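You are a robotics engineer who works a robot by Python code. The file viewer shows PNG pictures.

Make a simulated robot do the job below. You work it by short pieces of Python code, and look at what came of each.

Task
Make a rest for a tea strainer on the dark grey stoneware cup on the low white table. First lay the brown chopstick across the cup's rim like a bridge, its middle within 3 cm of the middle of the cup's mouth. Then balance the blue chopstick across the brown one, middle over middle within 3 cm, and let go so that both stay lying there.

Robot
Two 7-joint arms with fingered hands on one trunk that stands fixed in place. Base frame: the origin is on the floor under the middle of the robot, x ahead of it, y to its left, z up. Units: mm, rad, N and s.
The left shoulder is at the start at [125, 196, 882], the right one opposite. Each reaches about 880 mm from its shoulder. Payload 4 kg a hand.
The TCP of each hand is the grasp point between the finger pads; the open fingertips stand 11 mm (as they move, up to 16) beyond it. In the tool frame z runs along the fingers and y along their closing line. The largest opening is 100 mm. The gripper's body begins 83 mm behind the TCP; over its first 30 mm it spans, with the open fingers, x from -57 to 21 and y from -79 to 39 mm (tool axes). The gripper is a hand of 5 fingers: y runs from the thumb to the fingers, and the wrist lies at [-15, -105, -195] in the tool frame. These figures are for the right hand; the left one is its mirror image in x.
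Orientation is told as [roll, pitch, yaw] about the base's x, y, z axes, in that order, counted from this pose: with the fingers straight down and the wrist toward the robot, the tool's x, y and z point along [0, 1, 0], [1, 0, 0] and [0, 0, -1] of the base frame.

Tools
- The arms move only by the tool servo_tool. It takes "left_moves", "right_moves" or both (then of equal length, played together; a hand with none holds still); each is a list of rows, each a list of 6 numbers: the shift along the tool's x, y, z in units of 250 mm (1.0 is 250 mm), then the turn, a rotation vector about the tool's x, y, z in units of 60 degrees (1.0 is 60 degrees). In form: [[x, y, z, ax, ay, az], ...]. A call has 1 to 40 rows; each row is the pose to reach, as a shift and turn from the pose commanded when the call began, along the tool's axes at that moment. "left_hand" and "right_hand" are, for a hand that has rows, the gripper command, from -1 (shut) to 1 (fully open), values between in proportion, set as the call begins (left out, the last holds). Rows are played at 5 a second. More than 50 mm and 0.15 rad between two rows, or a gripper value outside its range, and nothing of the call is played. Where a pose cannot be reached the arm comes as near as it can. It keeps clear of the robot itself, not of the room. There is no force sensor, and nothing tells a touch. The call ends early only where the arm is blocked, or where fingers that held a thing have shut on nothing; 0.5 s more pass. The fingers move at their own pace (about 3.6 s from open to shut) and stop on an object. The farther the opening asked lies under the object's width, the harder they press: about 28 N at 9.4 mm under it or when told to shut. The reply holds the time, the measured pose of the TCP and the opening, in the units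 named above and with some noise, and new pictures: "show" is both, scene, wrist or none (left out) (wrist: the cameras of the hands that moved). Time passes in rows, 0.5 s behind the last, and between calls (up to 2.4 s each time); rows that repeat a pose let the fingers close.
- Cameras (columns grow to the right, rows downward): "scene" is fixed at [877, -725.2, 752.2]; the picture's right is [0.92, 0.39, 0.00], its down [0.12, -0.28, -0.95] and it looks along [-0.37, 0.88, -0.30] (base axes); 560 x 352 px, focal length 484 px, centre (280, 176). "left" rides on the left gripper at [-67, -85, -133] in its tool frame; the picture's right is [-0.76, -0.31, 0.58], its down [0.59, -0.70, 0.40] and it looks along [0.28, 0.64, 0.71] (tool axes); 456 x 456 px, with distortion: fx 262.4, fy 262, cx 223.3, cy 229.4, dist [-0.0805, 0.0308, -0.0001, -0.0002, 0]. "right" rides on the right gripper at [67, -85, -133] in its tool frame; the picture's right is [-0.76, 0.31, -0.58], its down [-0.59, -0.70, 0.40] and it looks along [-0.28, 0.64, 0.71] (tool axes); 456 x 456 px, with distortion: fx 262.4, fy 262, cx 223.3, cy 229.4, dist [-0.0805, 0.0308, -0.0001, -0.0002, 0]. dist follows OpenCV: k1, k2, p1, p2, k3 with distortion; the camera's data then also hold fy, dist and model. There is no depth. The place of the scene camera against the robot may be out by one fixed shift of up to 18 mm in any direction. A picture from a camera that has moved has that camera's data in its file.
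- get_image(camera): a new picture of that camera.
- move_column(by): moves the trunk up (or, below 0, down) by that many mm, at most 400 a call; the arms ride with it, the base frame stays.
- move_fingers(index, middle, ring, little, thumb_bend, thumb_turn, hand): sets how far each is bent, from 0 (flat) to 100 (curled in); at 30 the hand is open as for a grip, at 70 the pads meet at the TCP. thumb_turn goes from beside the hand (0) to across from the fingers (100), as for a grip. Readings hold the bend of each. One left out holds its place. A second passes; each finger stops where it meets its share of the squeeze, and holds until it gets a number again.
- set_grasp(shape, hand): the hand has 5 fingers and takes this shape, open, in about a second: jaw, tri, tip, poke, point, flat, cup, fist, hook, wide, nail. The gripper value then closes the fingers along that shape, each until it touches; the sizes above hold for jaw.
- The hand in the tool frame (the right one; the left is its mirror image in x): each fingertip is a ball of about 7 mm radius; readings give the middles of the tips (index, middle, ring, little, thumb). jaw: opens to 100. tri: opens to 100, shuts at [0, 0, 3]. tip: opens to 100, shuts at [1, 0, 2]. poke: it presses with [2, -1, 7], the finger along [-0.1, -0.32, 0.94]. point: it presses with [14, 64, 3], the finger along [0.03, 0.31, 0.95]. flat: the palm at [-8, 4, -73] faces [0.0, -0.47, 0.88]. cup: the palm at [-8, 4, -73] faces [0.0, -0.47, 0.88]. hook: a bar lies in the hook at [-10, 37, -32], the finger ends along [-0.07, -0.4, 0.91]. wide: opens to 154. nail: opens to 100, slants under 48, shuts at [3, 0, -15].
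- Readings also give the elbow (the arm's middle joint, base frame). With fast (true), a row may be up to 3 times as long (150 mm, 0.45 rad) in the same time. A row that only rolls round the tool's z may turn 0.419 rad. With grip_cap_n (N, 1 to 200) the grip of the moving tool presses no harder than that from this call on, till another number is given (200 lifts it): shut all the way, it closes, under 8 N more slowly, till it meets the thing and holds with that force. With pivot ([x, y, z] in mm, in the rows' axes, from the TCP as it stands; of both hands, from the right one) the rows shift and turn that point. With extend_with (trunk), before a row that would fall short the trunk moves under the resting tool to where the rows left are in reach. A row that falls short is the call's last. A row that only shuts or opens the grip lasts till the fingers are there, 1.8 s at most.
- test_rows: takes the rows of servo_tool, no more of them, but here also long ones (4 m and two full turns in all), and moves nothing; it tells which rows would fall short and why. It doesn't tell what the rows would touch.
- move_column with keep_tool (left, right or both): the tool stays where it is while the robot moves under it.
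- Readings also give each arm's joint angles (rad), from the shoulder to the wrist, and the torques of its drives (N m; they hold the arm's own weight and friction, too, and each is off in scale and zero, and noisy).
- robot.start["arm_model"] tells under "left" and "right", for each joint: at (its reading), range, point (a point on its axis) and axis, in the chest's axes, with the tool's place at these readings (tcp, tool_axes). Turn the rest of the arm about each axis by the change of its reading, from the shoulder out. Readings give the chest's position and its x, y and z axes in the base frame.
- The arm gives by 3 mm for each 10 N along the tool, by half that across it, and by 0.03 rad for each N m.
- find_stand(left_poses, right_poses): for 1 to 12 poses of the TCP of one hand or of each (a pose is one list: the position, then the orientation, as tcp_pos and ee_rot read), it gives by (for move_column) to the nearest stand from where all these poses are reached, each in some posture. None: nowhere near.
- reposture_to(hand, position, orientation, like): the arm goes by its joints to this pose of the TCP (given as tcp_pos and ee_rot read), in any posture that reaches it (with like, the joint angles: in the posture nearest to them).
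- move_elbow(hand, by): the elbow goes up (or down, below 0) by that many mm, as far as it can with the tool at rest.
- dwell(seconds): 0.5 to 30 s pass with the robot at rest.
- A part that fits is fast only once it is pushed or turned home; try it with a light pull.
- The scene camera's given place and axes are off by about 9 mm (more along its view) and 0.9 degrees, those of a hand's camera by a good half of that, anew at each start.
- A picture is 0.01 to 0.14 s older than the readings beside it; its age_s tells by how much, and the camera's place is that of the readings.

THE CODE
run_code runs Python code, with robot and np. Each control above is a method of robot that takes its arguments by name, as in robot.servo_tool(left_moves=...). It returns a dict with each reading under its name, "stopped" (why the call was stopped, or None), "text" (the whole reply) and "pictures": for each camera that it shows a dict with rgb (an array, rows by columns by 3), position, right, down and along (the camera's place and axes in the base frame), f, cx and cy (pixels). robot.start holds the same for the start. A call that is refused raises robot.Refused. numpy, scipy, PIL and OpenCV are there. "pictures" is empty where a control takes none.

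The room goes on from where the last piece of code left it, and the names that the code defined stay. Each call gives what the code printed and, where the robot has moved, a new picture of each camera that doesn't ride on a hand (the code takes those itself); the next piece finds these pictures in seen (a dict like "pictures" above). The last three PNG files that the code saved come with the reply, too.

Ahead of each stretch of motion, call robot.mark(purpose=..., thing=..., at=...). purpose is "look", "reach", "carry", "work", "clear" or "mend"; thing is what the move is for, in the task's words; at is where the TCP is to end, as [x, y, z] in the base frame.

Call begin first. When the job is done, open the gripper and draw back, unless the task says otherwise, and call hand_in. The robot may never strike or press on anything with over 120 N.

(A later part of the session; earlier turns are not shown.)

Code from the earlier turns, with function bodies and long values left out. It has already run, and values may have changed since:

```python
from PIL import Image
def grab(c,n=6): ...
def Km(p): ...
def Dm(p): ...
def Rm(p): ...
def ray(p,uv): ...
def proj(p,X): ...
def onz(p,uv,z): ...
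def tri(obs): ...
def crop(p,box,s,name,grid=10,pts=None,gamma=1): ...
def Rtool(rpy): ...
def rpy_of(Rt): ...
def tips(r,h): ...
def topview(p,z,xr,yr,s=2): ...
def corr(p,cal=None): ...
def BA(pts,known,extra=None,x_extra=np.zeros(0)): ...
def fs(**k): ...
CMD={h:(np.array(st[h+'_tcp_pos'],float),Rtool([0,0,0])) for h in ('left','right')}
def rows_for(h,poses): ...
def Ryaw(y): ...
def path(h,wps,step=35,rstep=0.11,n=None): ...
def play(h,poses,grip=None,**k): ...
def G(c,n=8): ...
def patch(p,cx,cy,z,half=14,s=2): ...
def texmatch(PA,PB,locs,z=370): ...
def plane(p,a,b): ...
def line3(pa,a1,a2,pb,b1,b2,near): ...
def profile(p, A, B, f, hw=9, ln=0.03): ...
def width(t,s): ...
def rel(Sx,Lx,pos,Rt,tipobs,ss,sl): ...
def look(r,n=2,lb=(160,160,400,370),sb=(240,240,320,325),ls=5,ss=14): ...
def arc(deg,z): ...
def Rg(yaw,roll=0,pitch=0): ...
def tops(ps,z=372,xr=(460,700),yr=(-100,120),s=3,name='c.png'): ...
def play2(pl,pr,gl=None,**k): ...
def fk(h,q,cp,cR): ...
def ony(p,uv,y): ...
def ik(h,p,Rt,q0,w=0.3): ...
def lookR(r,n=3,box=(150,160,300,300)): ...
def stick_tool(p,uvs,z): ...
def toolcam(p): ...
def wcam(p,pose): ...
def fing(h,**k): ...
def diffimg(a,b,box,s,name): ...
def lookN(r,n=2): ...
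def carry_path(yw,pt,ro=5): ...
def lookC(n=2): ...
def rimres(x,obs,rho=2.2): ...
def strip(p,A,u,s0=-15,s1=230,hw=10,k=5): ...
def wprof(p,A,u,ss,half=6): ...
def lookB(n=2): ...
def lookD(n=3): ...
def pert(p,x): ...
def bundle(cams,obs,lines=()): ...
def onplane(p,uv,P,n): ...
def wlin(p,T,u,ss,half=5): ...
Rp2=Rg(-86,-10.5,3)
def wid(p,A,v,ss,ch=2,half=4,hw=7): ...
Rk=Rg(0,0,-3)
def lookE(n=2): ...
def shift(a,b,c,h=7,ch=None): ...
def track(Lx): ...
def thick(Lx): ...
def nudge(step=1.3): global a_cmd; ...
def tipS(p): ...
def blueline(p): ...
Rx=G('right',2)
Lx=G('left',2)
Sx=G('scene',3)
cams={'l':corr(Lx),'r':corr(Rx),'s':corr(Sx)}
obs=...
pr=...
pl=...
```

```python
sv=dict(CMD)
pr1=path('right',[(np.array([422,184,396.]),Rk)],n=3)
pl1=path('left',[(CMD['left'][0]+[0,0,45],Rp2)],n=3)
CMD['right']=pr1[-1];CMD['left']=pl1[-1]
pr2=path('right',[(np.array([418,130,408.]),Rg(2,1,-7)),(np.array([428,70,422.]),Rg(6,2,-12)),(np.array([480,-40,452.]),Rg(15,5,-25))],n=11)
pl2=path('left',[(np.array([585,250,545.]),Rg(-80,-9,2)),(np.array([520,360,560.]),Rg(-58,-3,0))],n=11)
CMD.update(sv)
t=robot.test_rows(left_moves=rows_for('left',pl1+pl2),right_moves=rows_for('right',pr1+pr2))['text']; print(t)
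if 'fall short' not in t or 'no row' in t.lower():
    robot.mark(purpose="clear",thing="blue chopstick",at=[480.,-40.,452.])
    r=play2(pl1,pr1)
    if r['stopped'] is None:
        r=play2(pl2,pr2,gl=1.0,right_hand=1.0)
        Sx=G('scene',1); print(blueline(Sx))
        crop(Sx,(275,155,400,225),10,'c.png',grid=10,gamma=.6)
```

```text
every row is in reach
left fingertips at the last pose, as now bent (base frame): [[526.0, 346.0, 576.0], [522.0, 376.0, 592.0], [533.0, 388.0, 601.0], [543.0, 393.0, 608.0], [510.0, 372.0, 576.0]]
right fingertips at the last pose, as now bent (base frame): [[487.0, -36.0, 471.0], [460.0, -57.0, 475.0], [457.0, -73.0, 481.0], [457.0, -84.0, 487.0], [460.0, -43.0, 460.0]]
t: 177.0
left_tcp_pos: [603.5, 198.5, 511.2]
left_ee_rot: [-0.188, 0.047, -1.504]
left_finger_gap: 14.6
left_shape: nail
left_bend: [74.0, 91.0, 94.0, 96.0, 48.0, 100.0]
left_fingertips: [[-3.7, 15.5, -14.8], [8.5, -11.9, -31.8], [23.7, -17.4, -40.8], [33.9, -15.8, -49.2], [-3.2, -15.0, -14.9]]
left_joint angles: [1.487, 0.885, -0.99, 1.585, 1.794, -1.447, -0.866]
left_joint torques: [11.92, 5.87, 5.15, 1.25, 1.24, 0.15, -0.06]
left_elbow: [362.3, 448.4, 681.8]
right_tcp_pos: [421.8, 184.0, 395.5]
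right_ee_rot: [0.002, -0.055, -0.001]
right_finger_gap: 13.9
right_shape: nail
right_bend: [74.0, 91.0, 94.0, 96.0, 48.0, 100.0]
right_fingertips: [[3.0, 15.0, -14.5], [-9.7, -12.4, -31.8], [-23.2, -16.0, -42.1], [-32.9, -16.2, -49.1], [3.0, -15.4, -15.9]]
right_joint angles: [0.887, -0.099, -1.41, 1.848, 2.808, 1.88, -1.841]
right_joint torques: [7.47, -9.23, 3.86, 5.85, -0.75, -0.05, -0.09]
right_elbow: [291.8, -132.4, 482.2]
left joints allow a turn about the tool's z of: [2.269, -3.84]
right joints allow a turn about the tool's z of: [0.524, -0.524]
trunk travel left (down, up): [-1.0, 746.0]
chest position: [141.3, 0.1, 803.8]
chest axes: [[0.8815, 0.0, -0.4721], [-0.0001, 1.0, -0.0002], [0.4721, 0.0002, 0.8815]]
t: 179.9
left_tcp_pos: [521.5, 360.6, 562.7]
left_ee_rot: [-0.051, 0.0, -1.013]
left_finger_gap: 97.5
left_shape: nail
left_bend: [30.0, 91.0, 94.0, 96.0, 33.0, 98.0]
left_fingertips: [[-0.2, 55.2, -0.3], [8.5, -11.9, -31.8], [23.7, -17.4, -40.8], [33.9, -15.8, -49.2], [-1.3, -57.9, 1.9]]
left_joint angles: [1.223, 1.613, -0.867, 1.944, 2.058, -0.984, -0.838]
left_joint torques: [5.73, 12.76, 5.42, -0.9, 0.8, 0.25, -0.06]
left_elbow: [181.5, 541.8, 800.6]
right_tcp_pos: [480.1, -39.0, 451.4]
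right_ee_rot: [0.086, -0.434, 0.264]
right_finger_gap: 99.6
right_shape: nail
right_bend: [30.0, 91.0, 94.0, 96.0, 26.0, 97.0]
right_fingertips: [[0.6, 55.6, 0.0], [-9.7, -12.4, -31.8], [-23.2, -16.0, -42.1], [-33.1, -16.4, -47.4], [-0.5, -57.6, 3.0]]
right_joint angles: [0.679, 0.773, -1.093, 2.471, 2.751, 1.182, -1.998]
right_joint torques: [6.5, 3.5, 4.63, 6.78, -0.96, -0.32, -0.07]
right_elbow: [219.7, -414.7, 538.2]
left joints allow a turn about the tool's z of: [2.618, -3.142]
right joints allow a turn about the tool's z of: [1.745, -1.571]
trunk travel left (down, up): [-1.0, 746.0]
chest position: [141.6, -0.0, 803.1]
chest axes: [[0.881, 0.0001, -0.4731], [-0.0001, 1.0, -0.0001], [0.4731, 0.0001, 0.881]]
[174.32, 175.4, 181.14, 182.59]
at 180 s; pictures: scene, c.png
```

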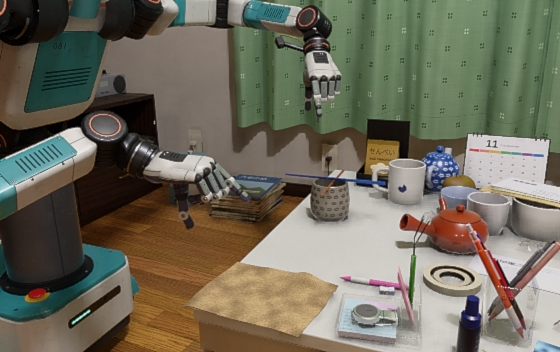

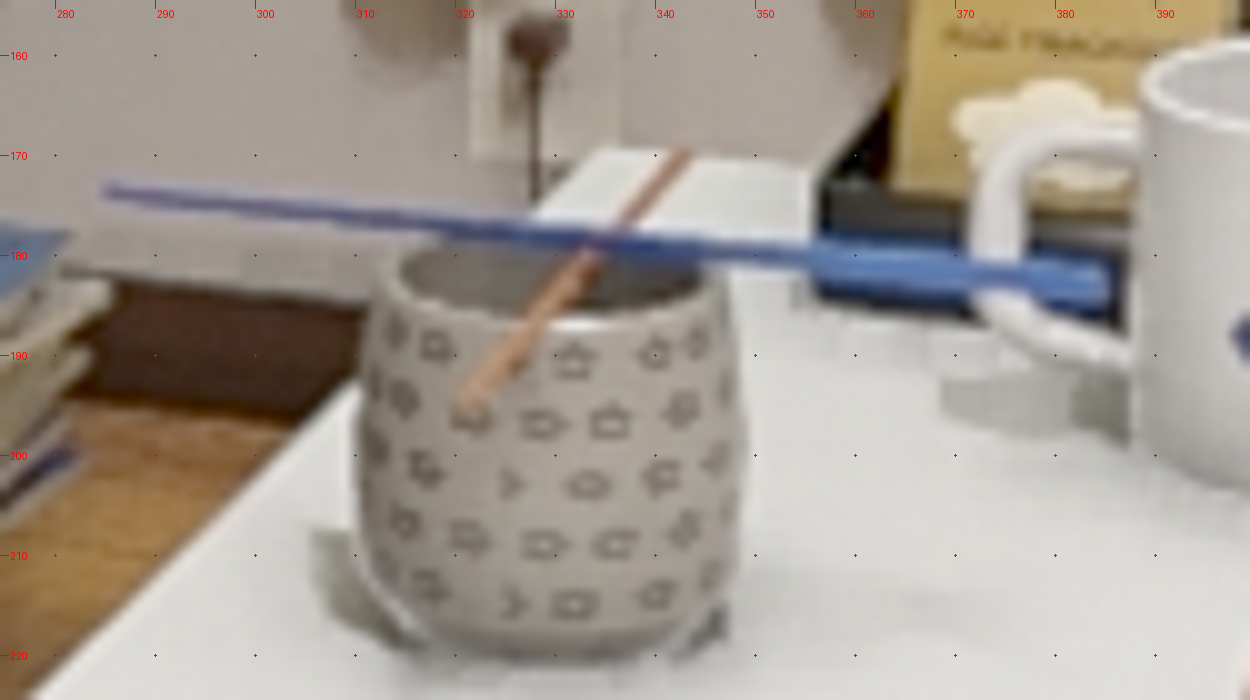

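```python
Sx=G('scene',3);Lx=G('left',2);Rx=G('right',1); print(blueline(Sx))
crop(Lx,(0,0,456,456),3,'a.png',grid=20,gamma=.8)
s0=robot.start['pictures']['scene']['rgb']
im=np.vstack([s0[120:,160:],Sx['rgb'][120:,160:].astype(np.uint8)])
Image.fromarray(im).resize((1200,im.shape[0]*3),Image.BICUBIC).save('b.png')
crop(Rx,(0,0,456,456),2,'c.png',grid=20,gamma=.8)
```

```text
[174.32, 175.41, 181.12, 182.6]
at 180 s; pictures: a.png, b.png, c.png
```

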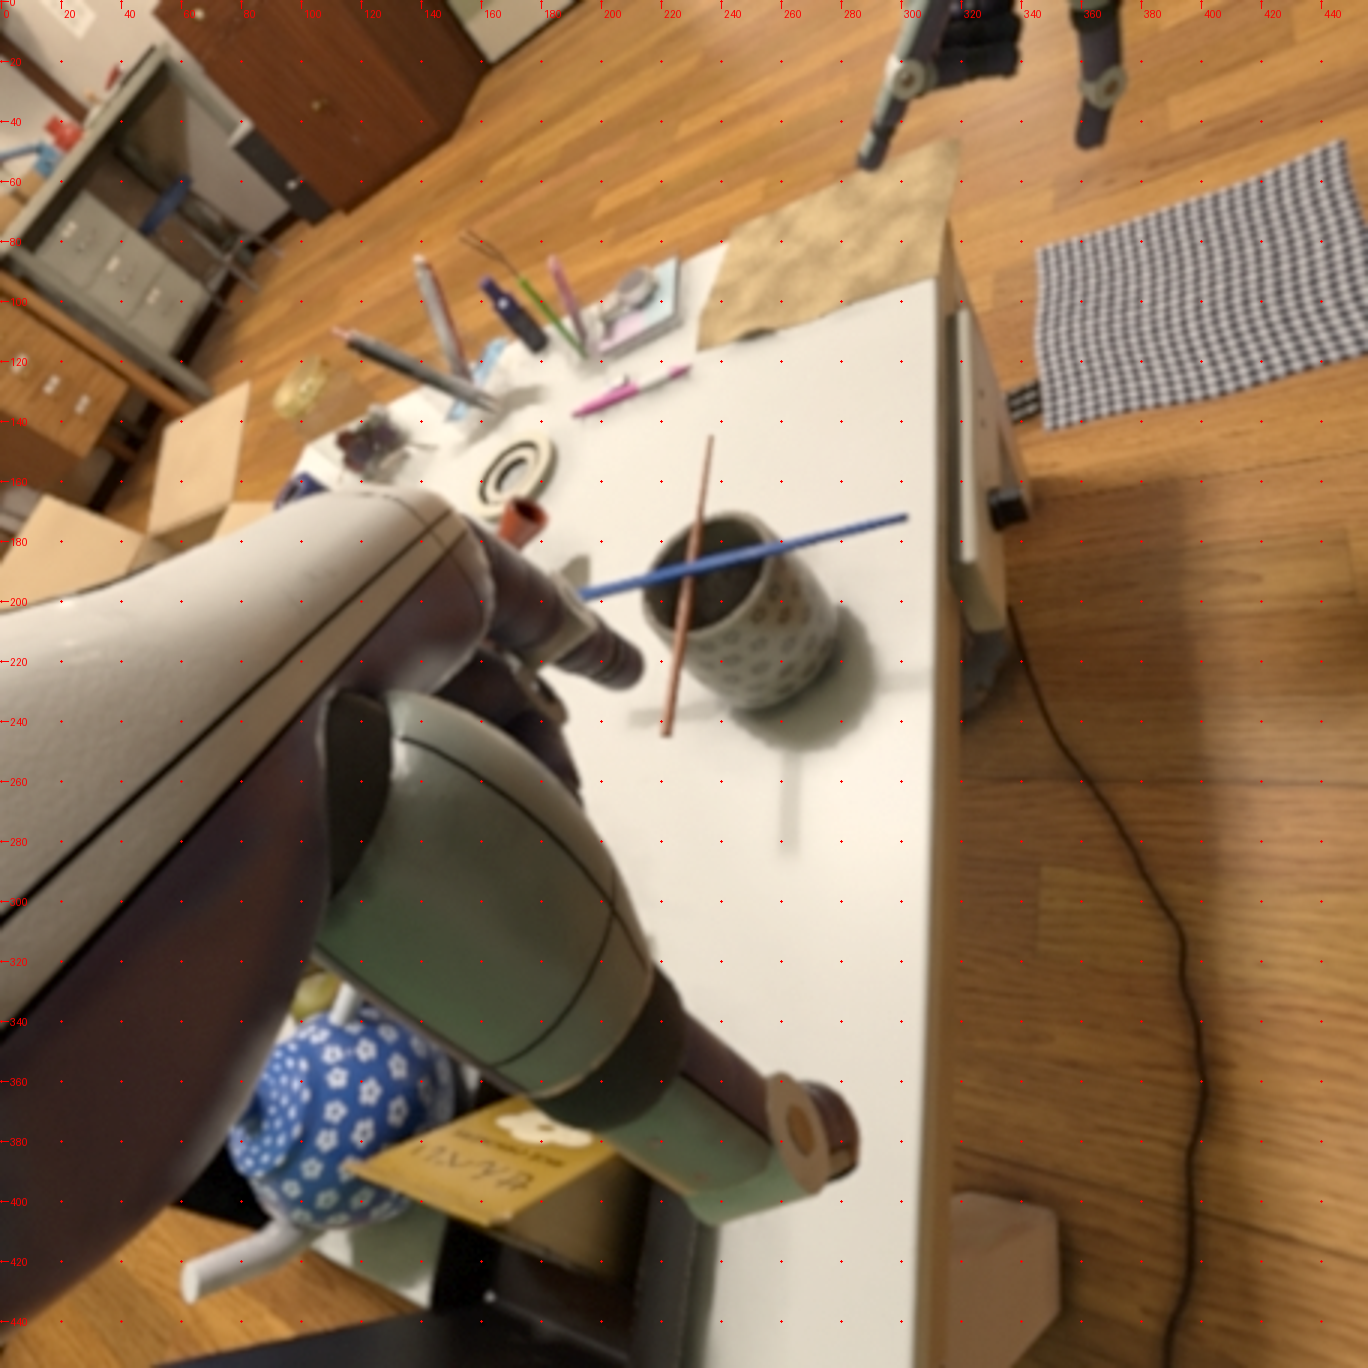

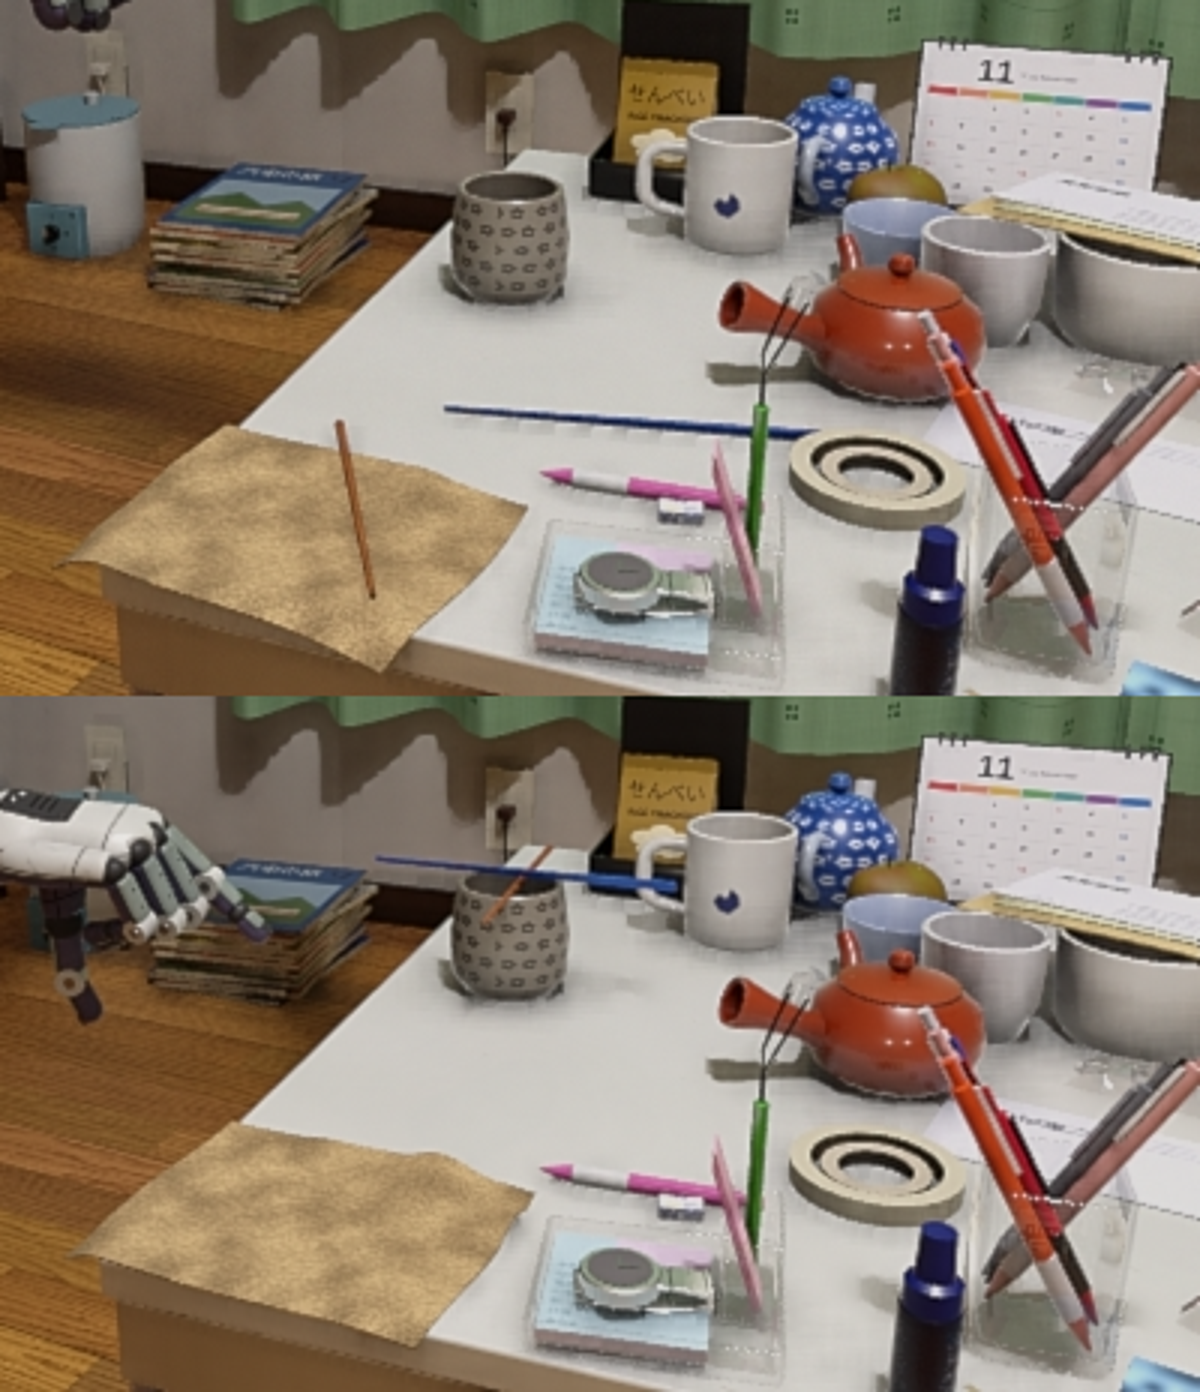

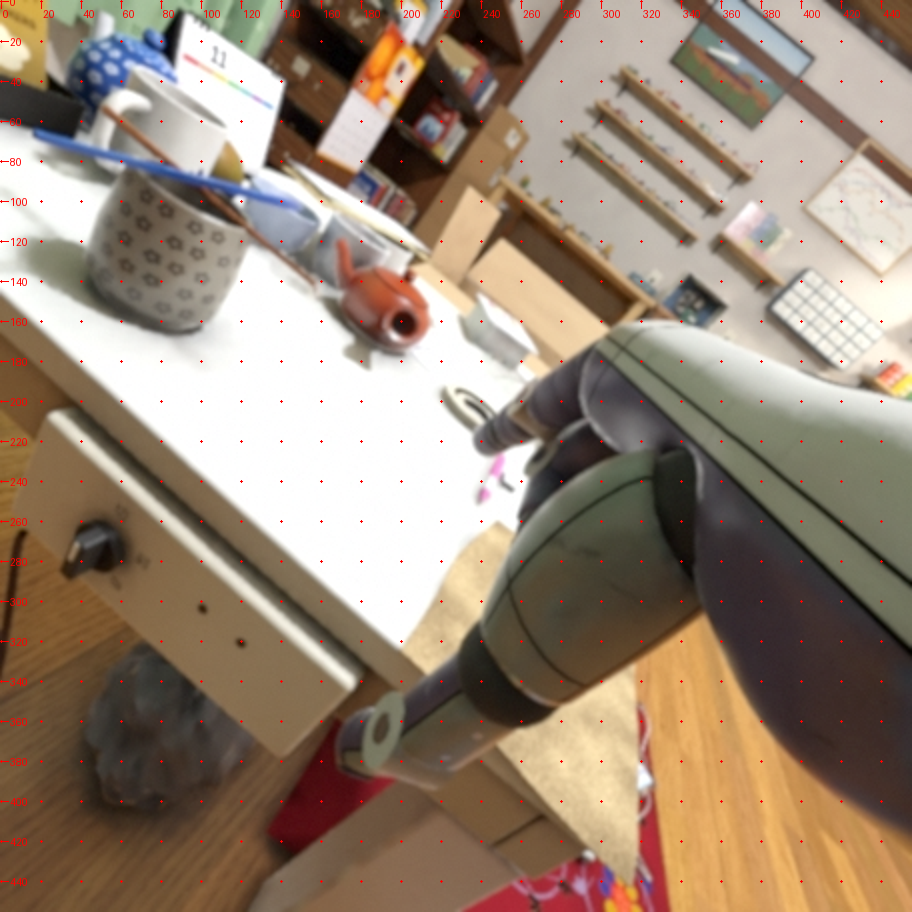

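```python
cl,cr,c_s=corr(Lx),corr(Rx),corr(Sx)
B_=tri([(cl,(236.5,144.5)),(c_s,(321,195)),(cr,(157,143))]);A_=tri([(cl,(221.5,244.5)),(c_s,(343,170)),(cr,(53,53))])
T_=tri([(cl,(301,171.5)),(c_s,(284.6,173.8)),(cr,(17,65.5))]);K_=tri([(c_s,(384.8,182.8)),(cr,(148,103))])
for z in (A_,B_,T_,K_): print(z[0].round(1),z[1])
mb=(A_[0]+B_[0])/2; mu=(T_[0]+K_[0])/2
print('brown mid',mb.round(1),'blue mid',mu.round(1),'to cup',np.linalg.norm(mb[:2]-[612,198]).round(1),'mid-mid',np.linalg.norm((mb-mu)[:2]).round(1))
```

```text
[616.4 279.7 447.9] [array([-0.5, -0.6]), array([ 0.2, -1. ]), array([-1.2,  2.1])]
[620.  109.3 446.6] [array([ 0.2, -0.4]), array([ 0.5, -0.7]), array([-0.7,  1.1])]
[512.9 196.3 453.6] [array([ 0.7, -1.1]), array([ 1. , -1.1]), array([-1.6,  3.1])]
[722.  201.8 452.9] [array([ 0.1, -0.8]), array([-0.3,  1. ])]
brown mid [618.2 194.5 447.2] blue mid [617.4 199.  453.2] to cup 7.1 mid-mid 4.6
at 180 s; pictures: none, as the robot has not moved
```

Request:
hand_in()

```text
Handed in.
```

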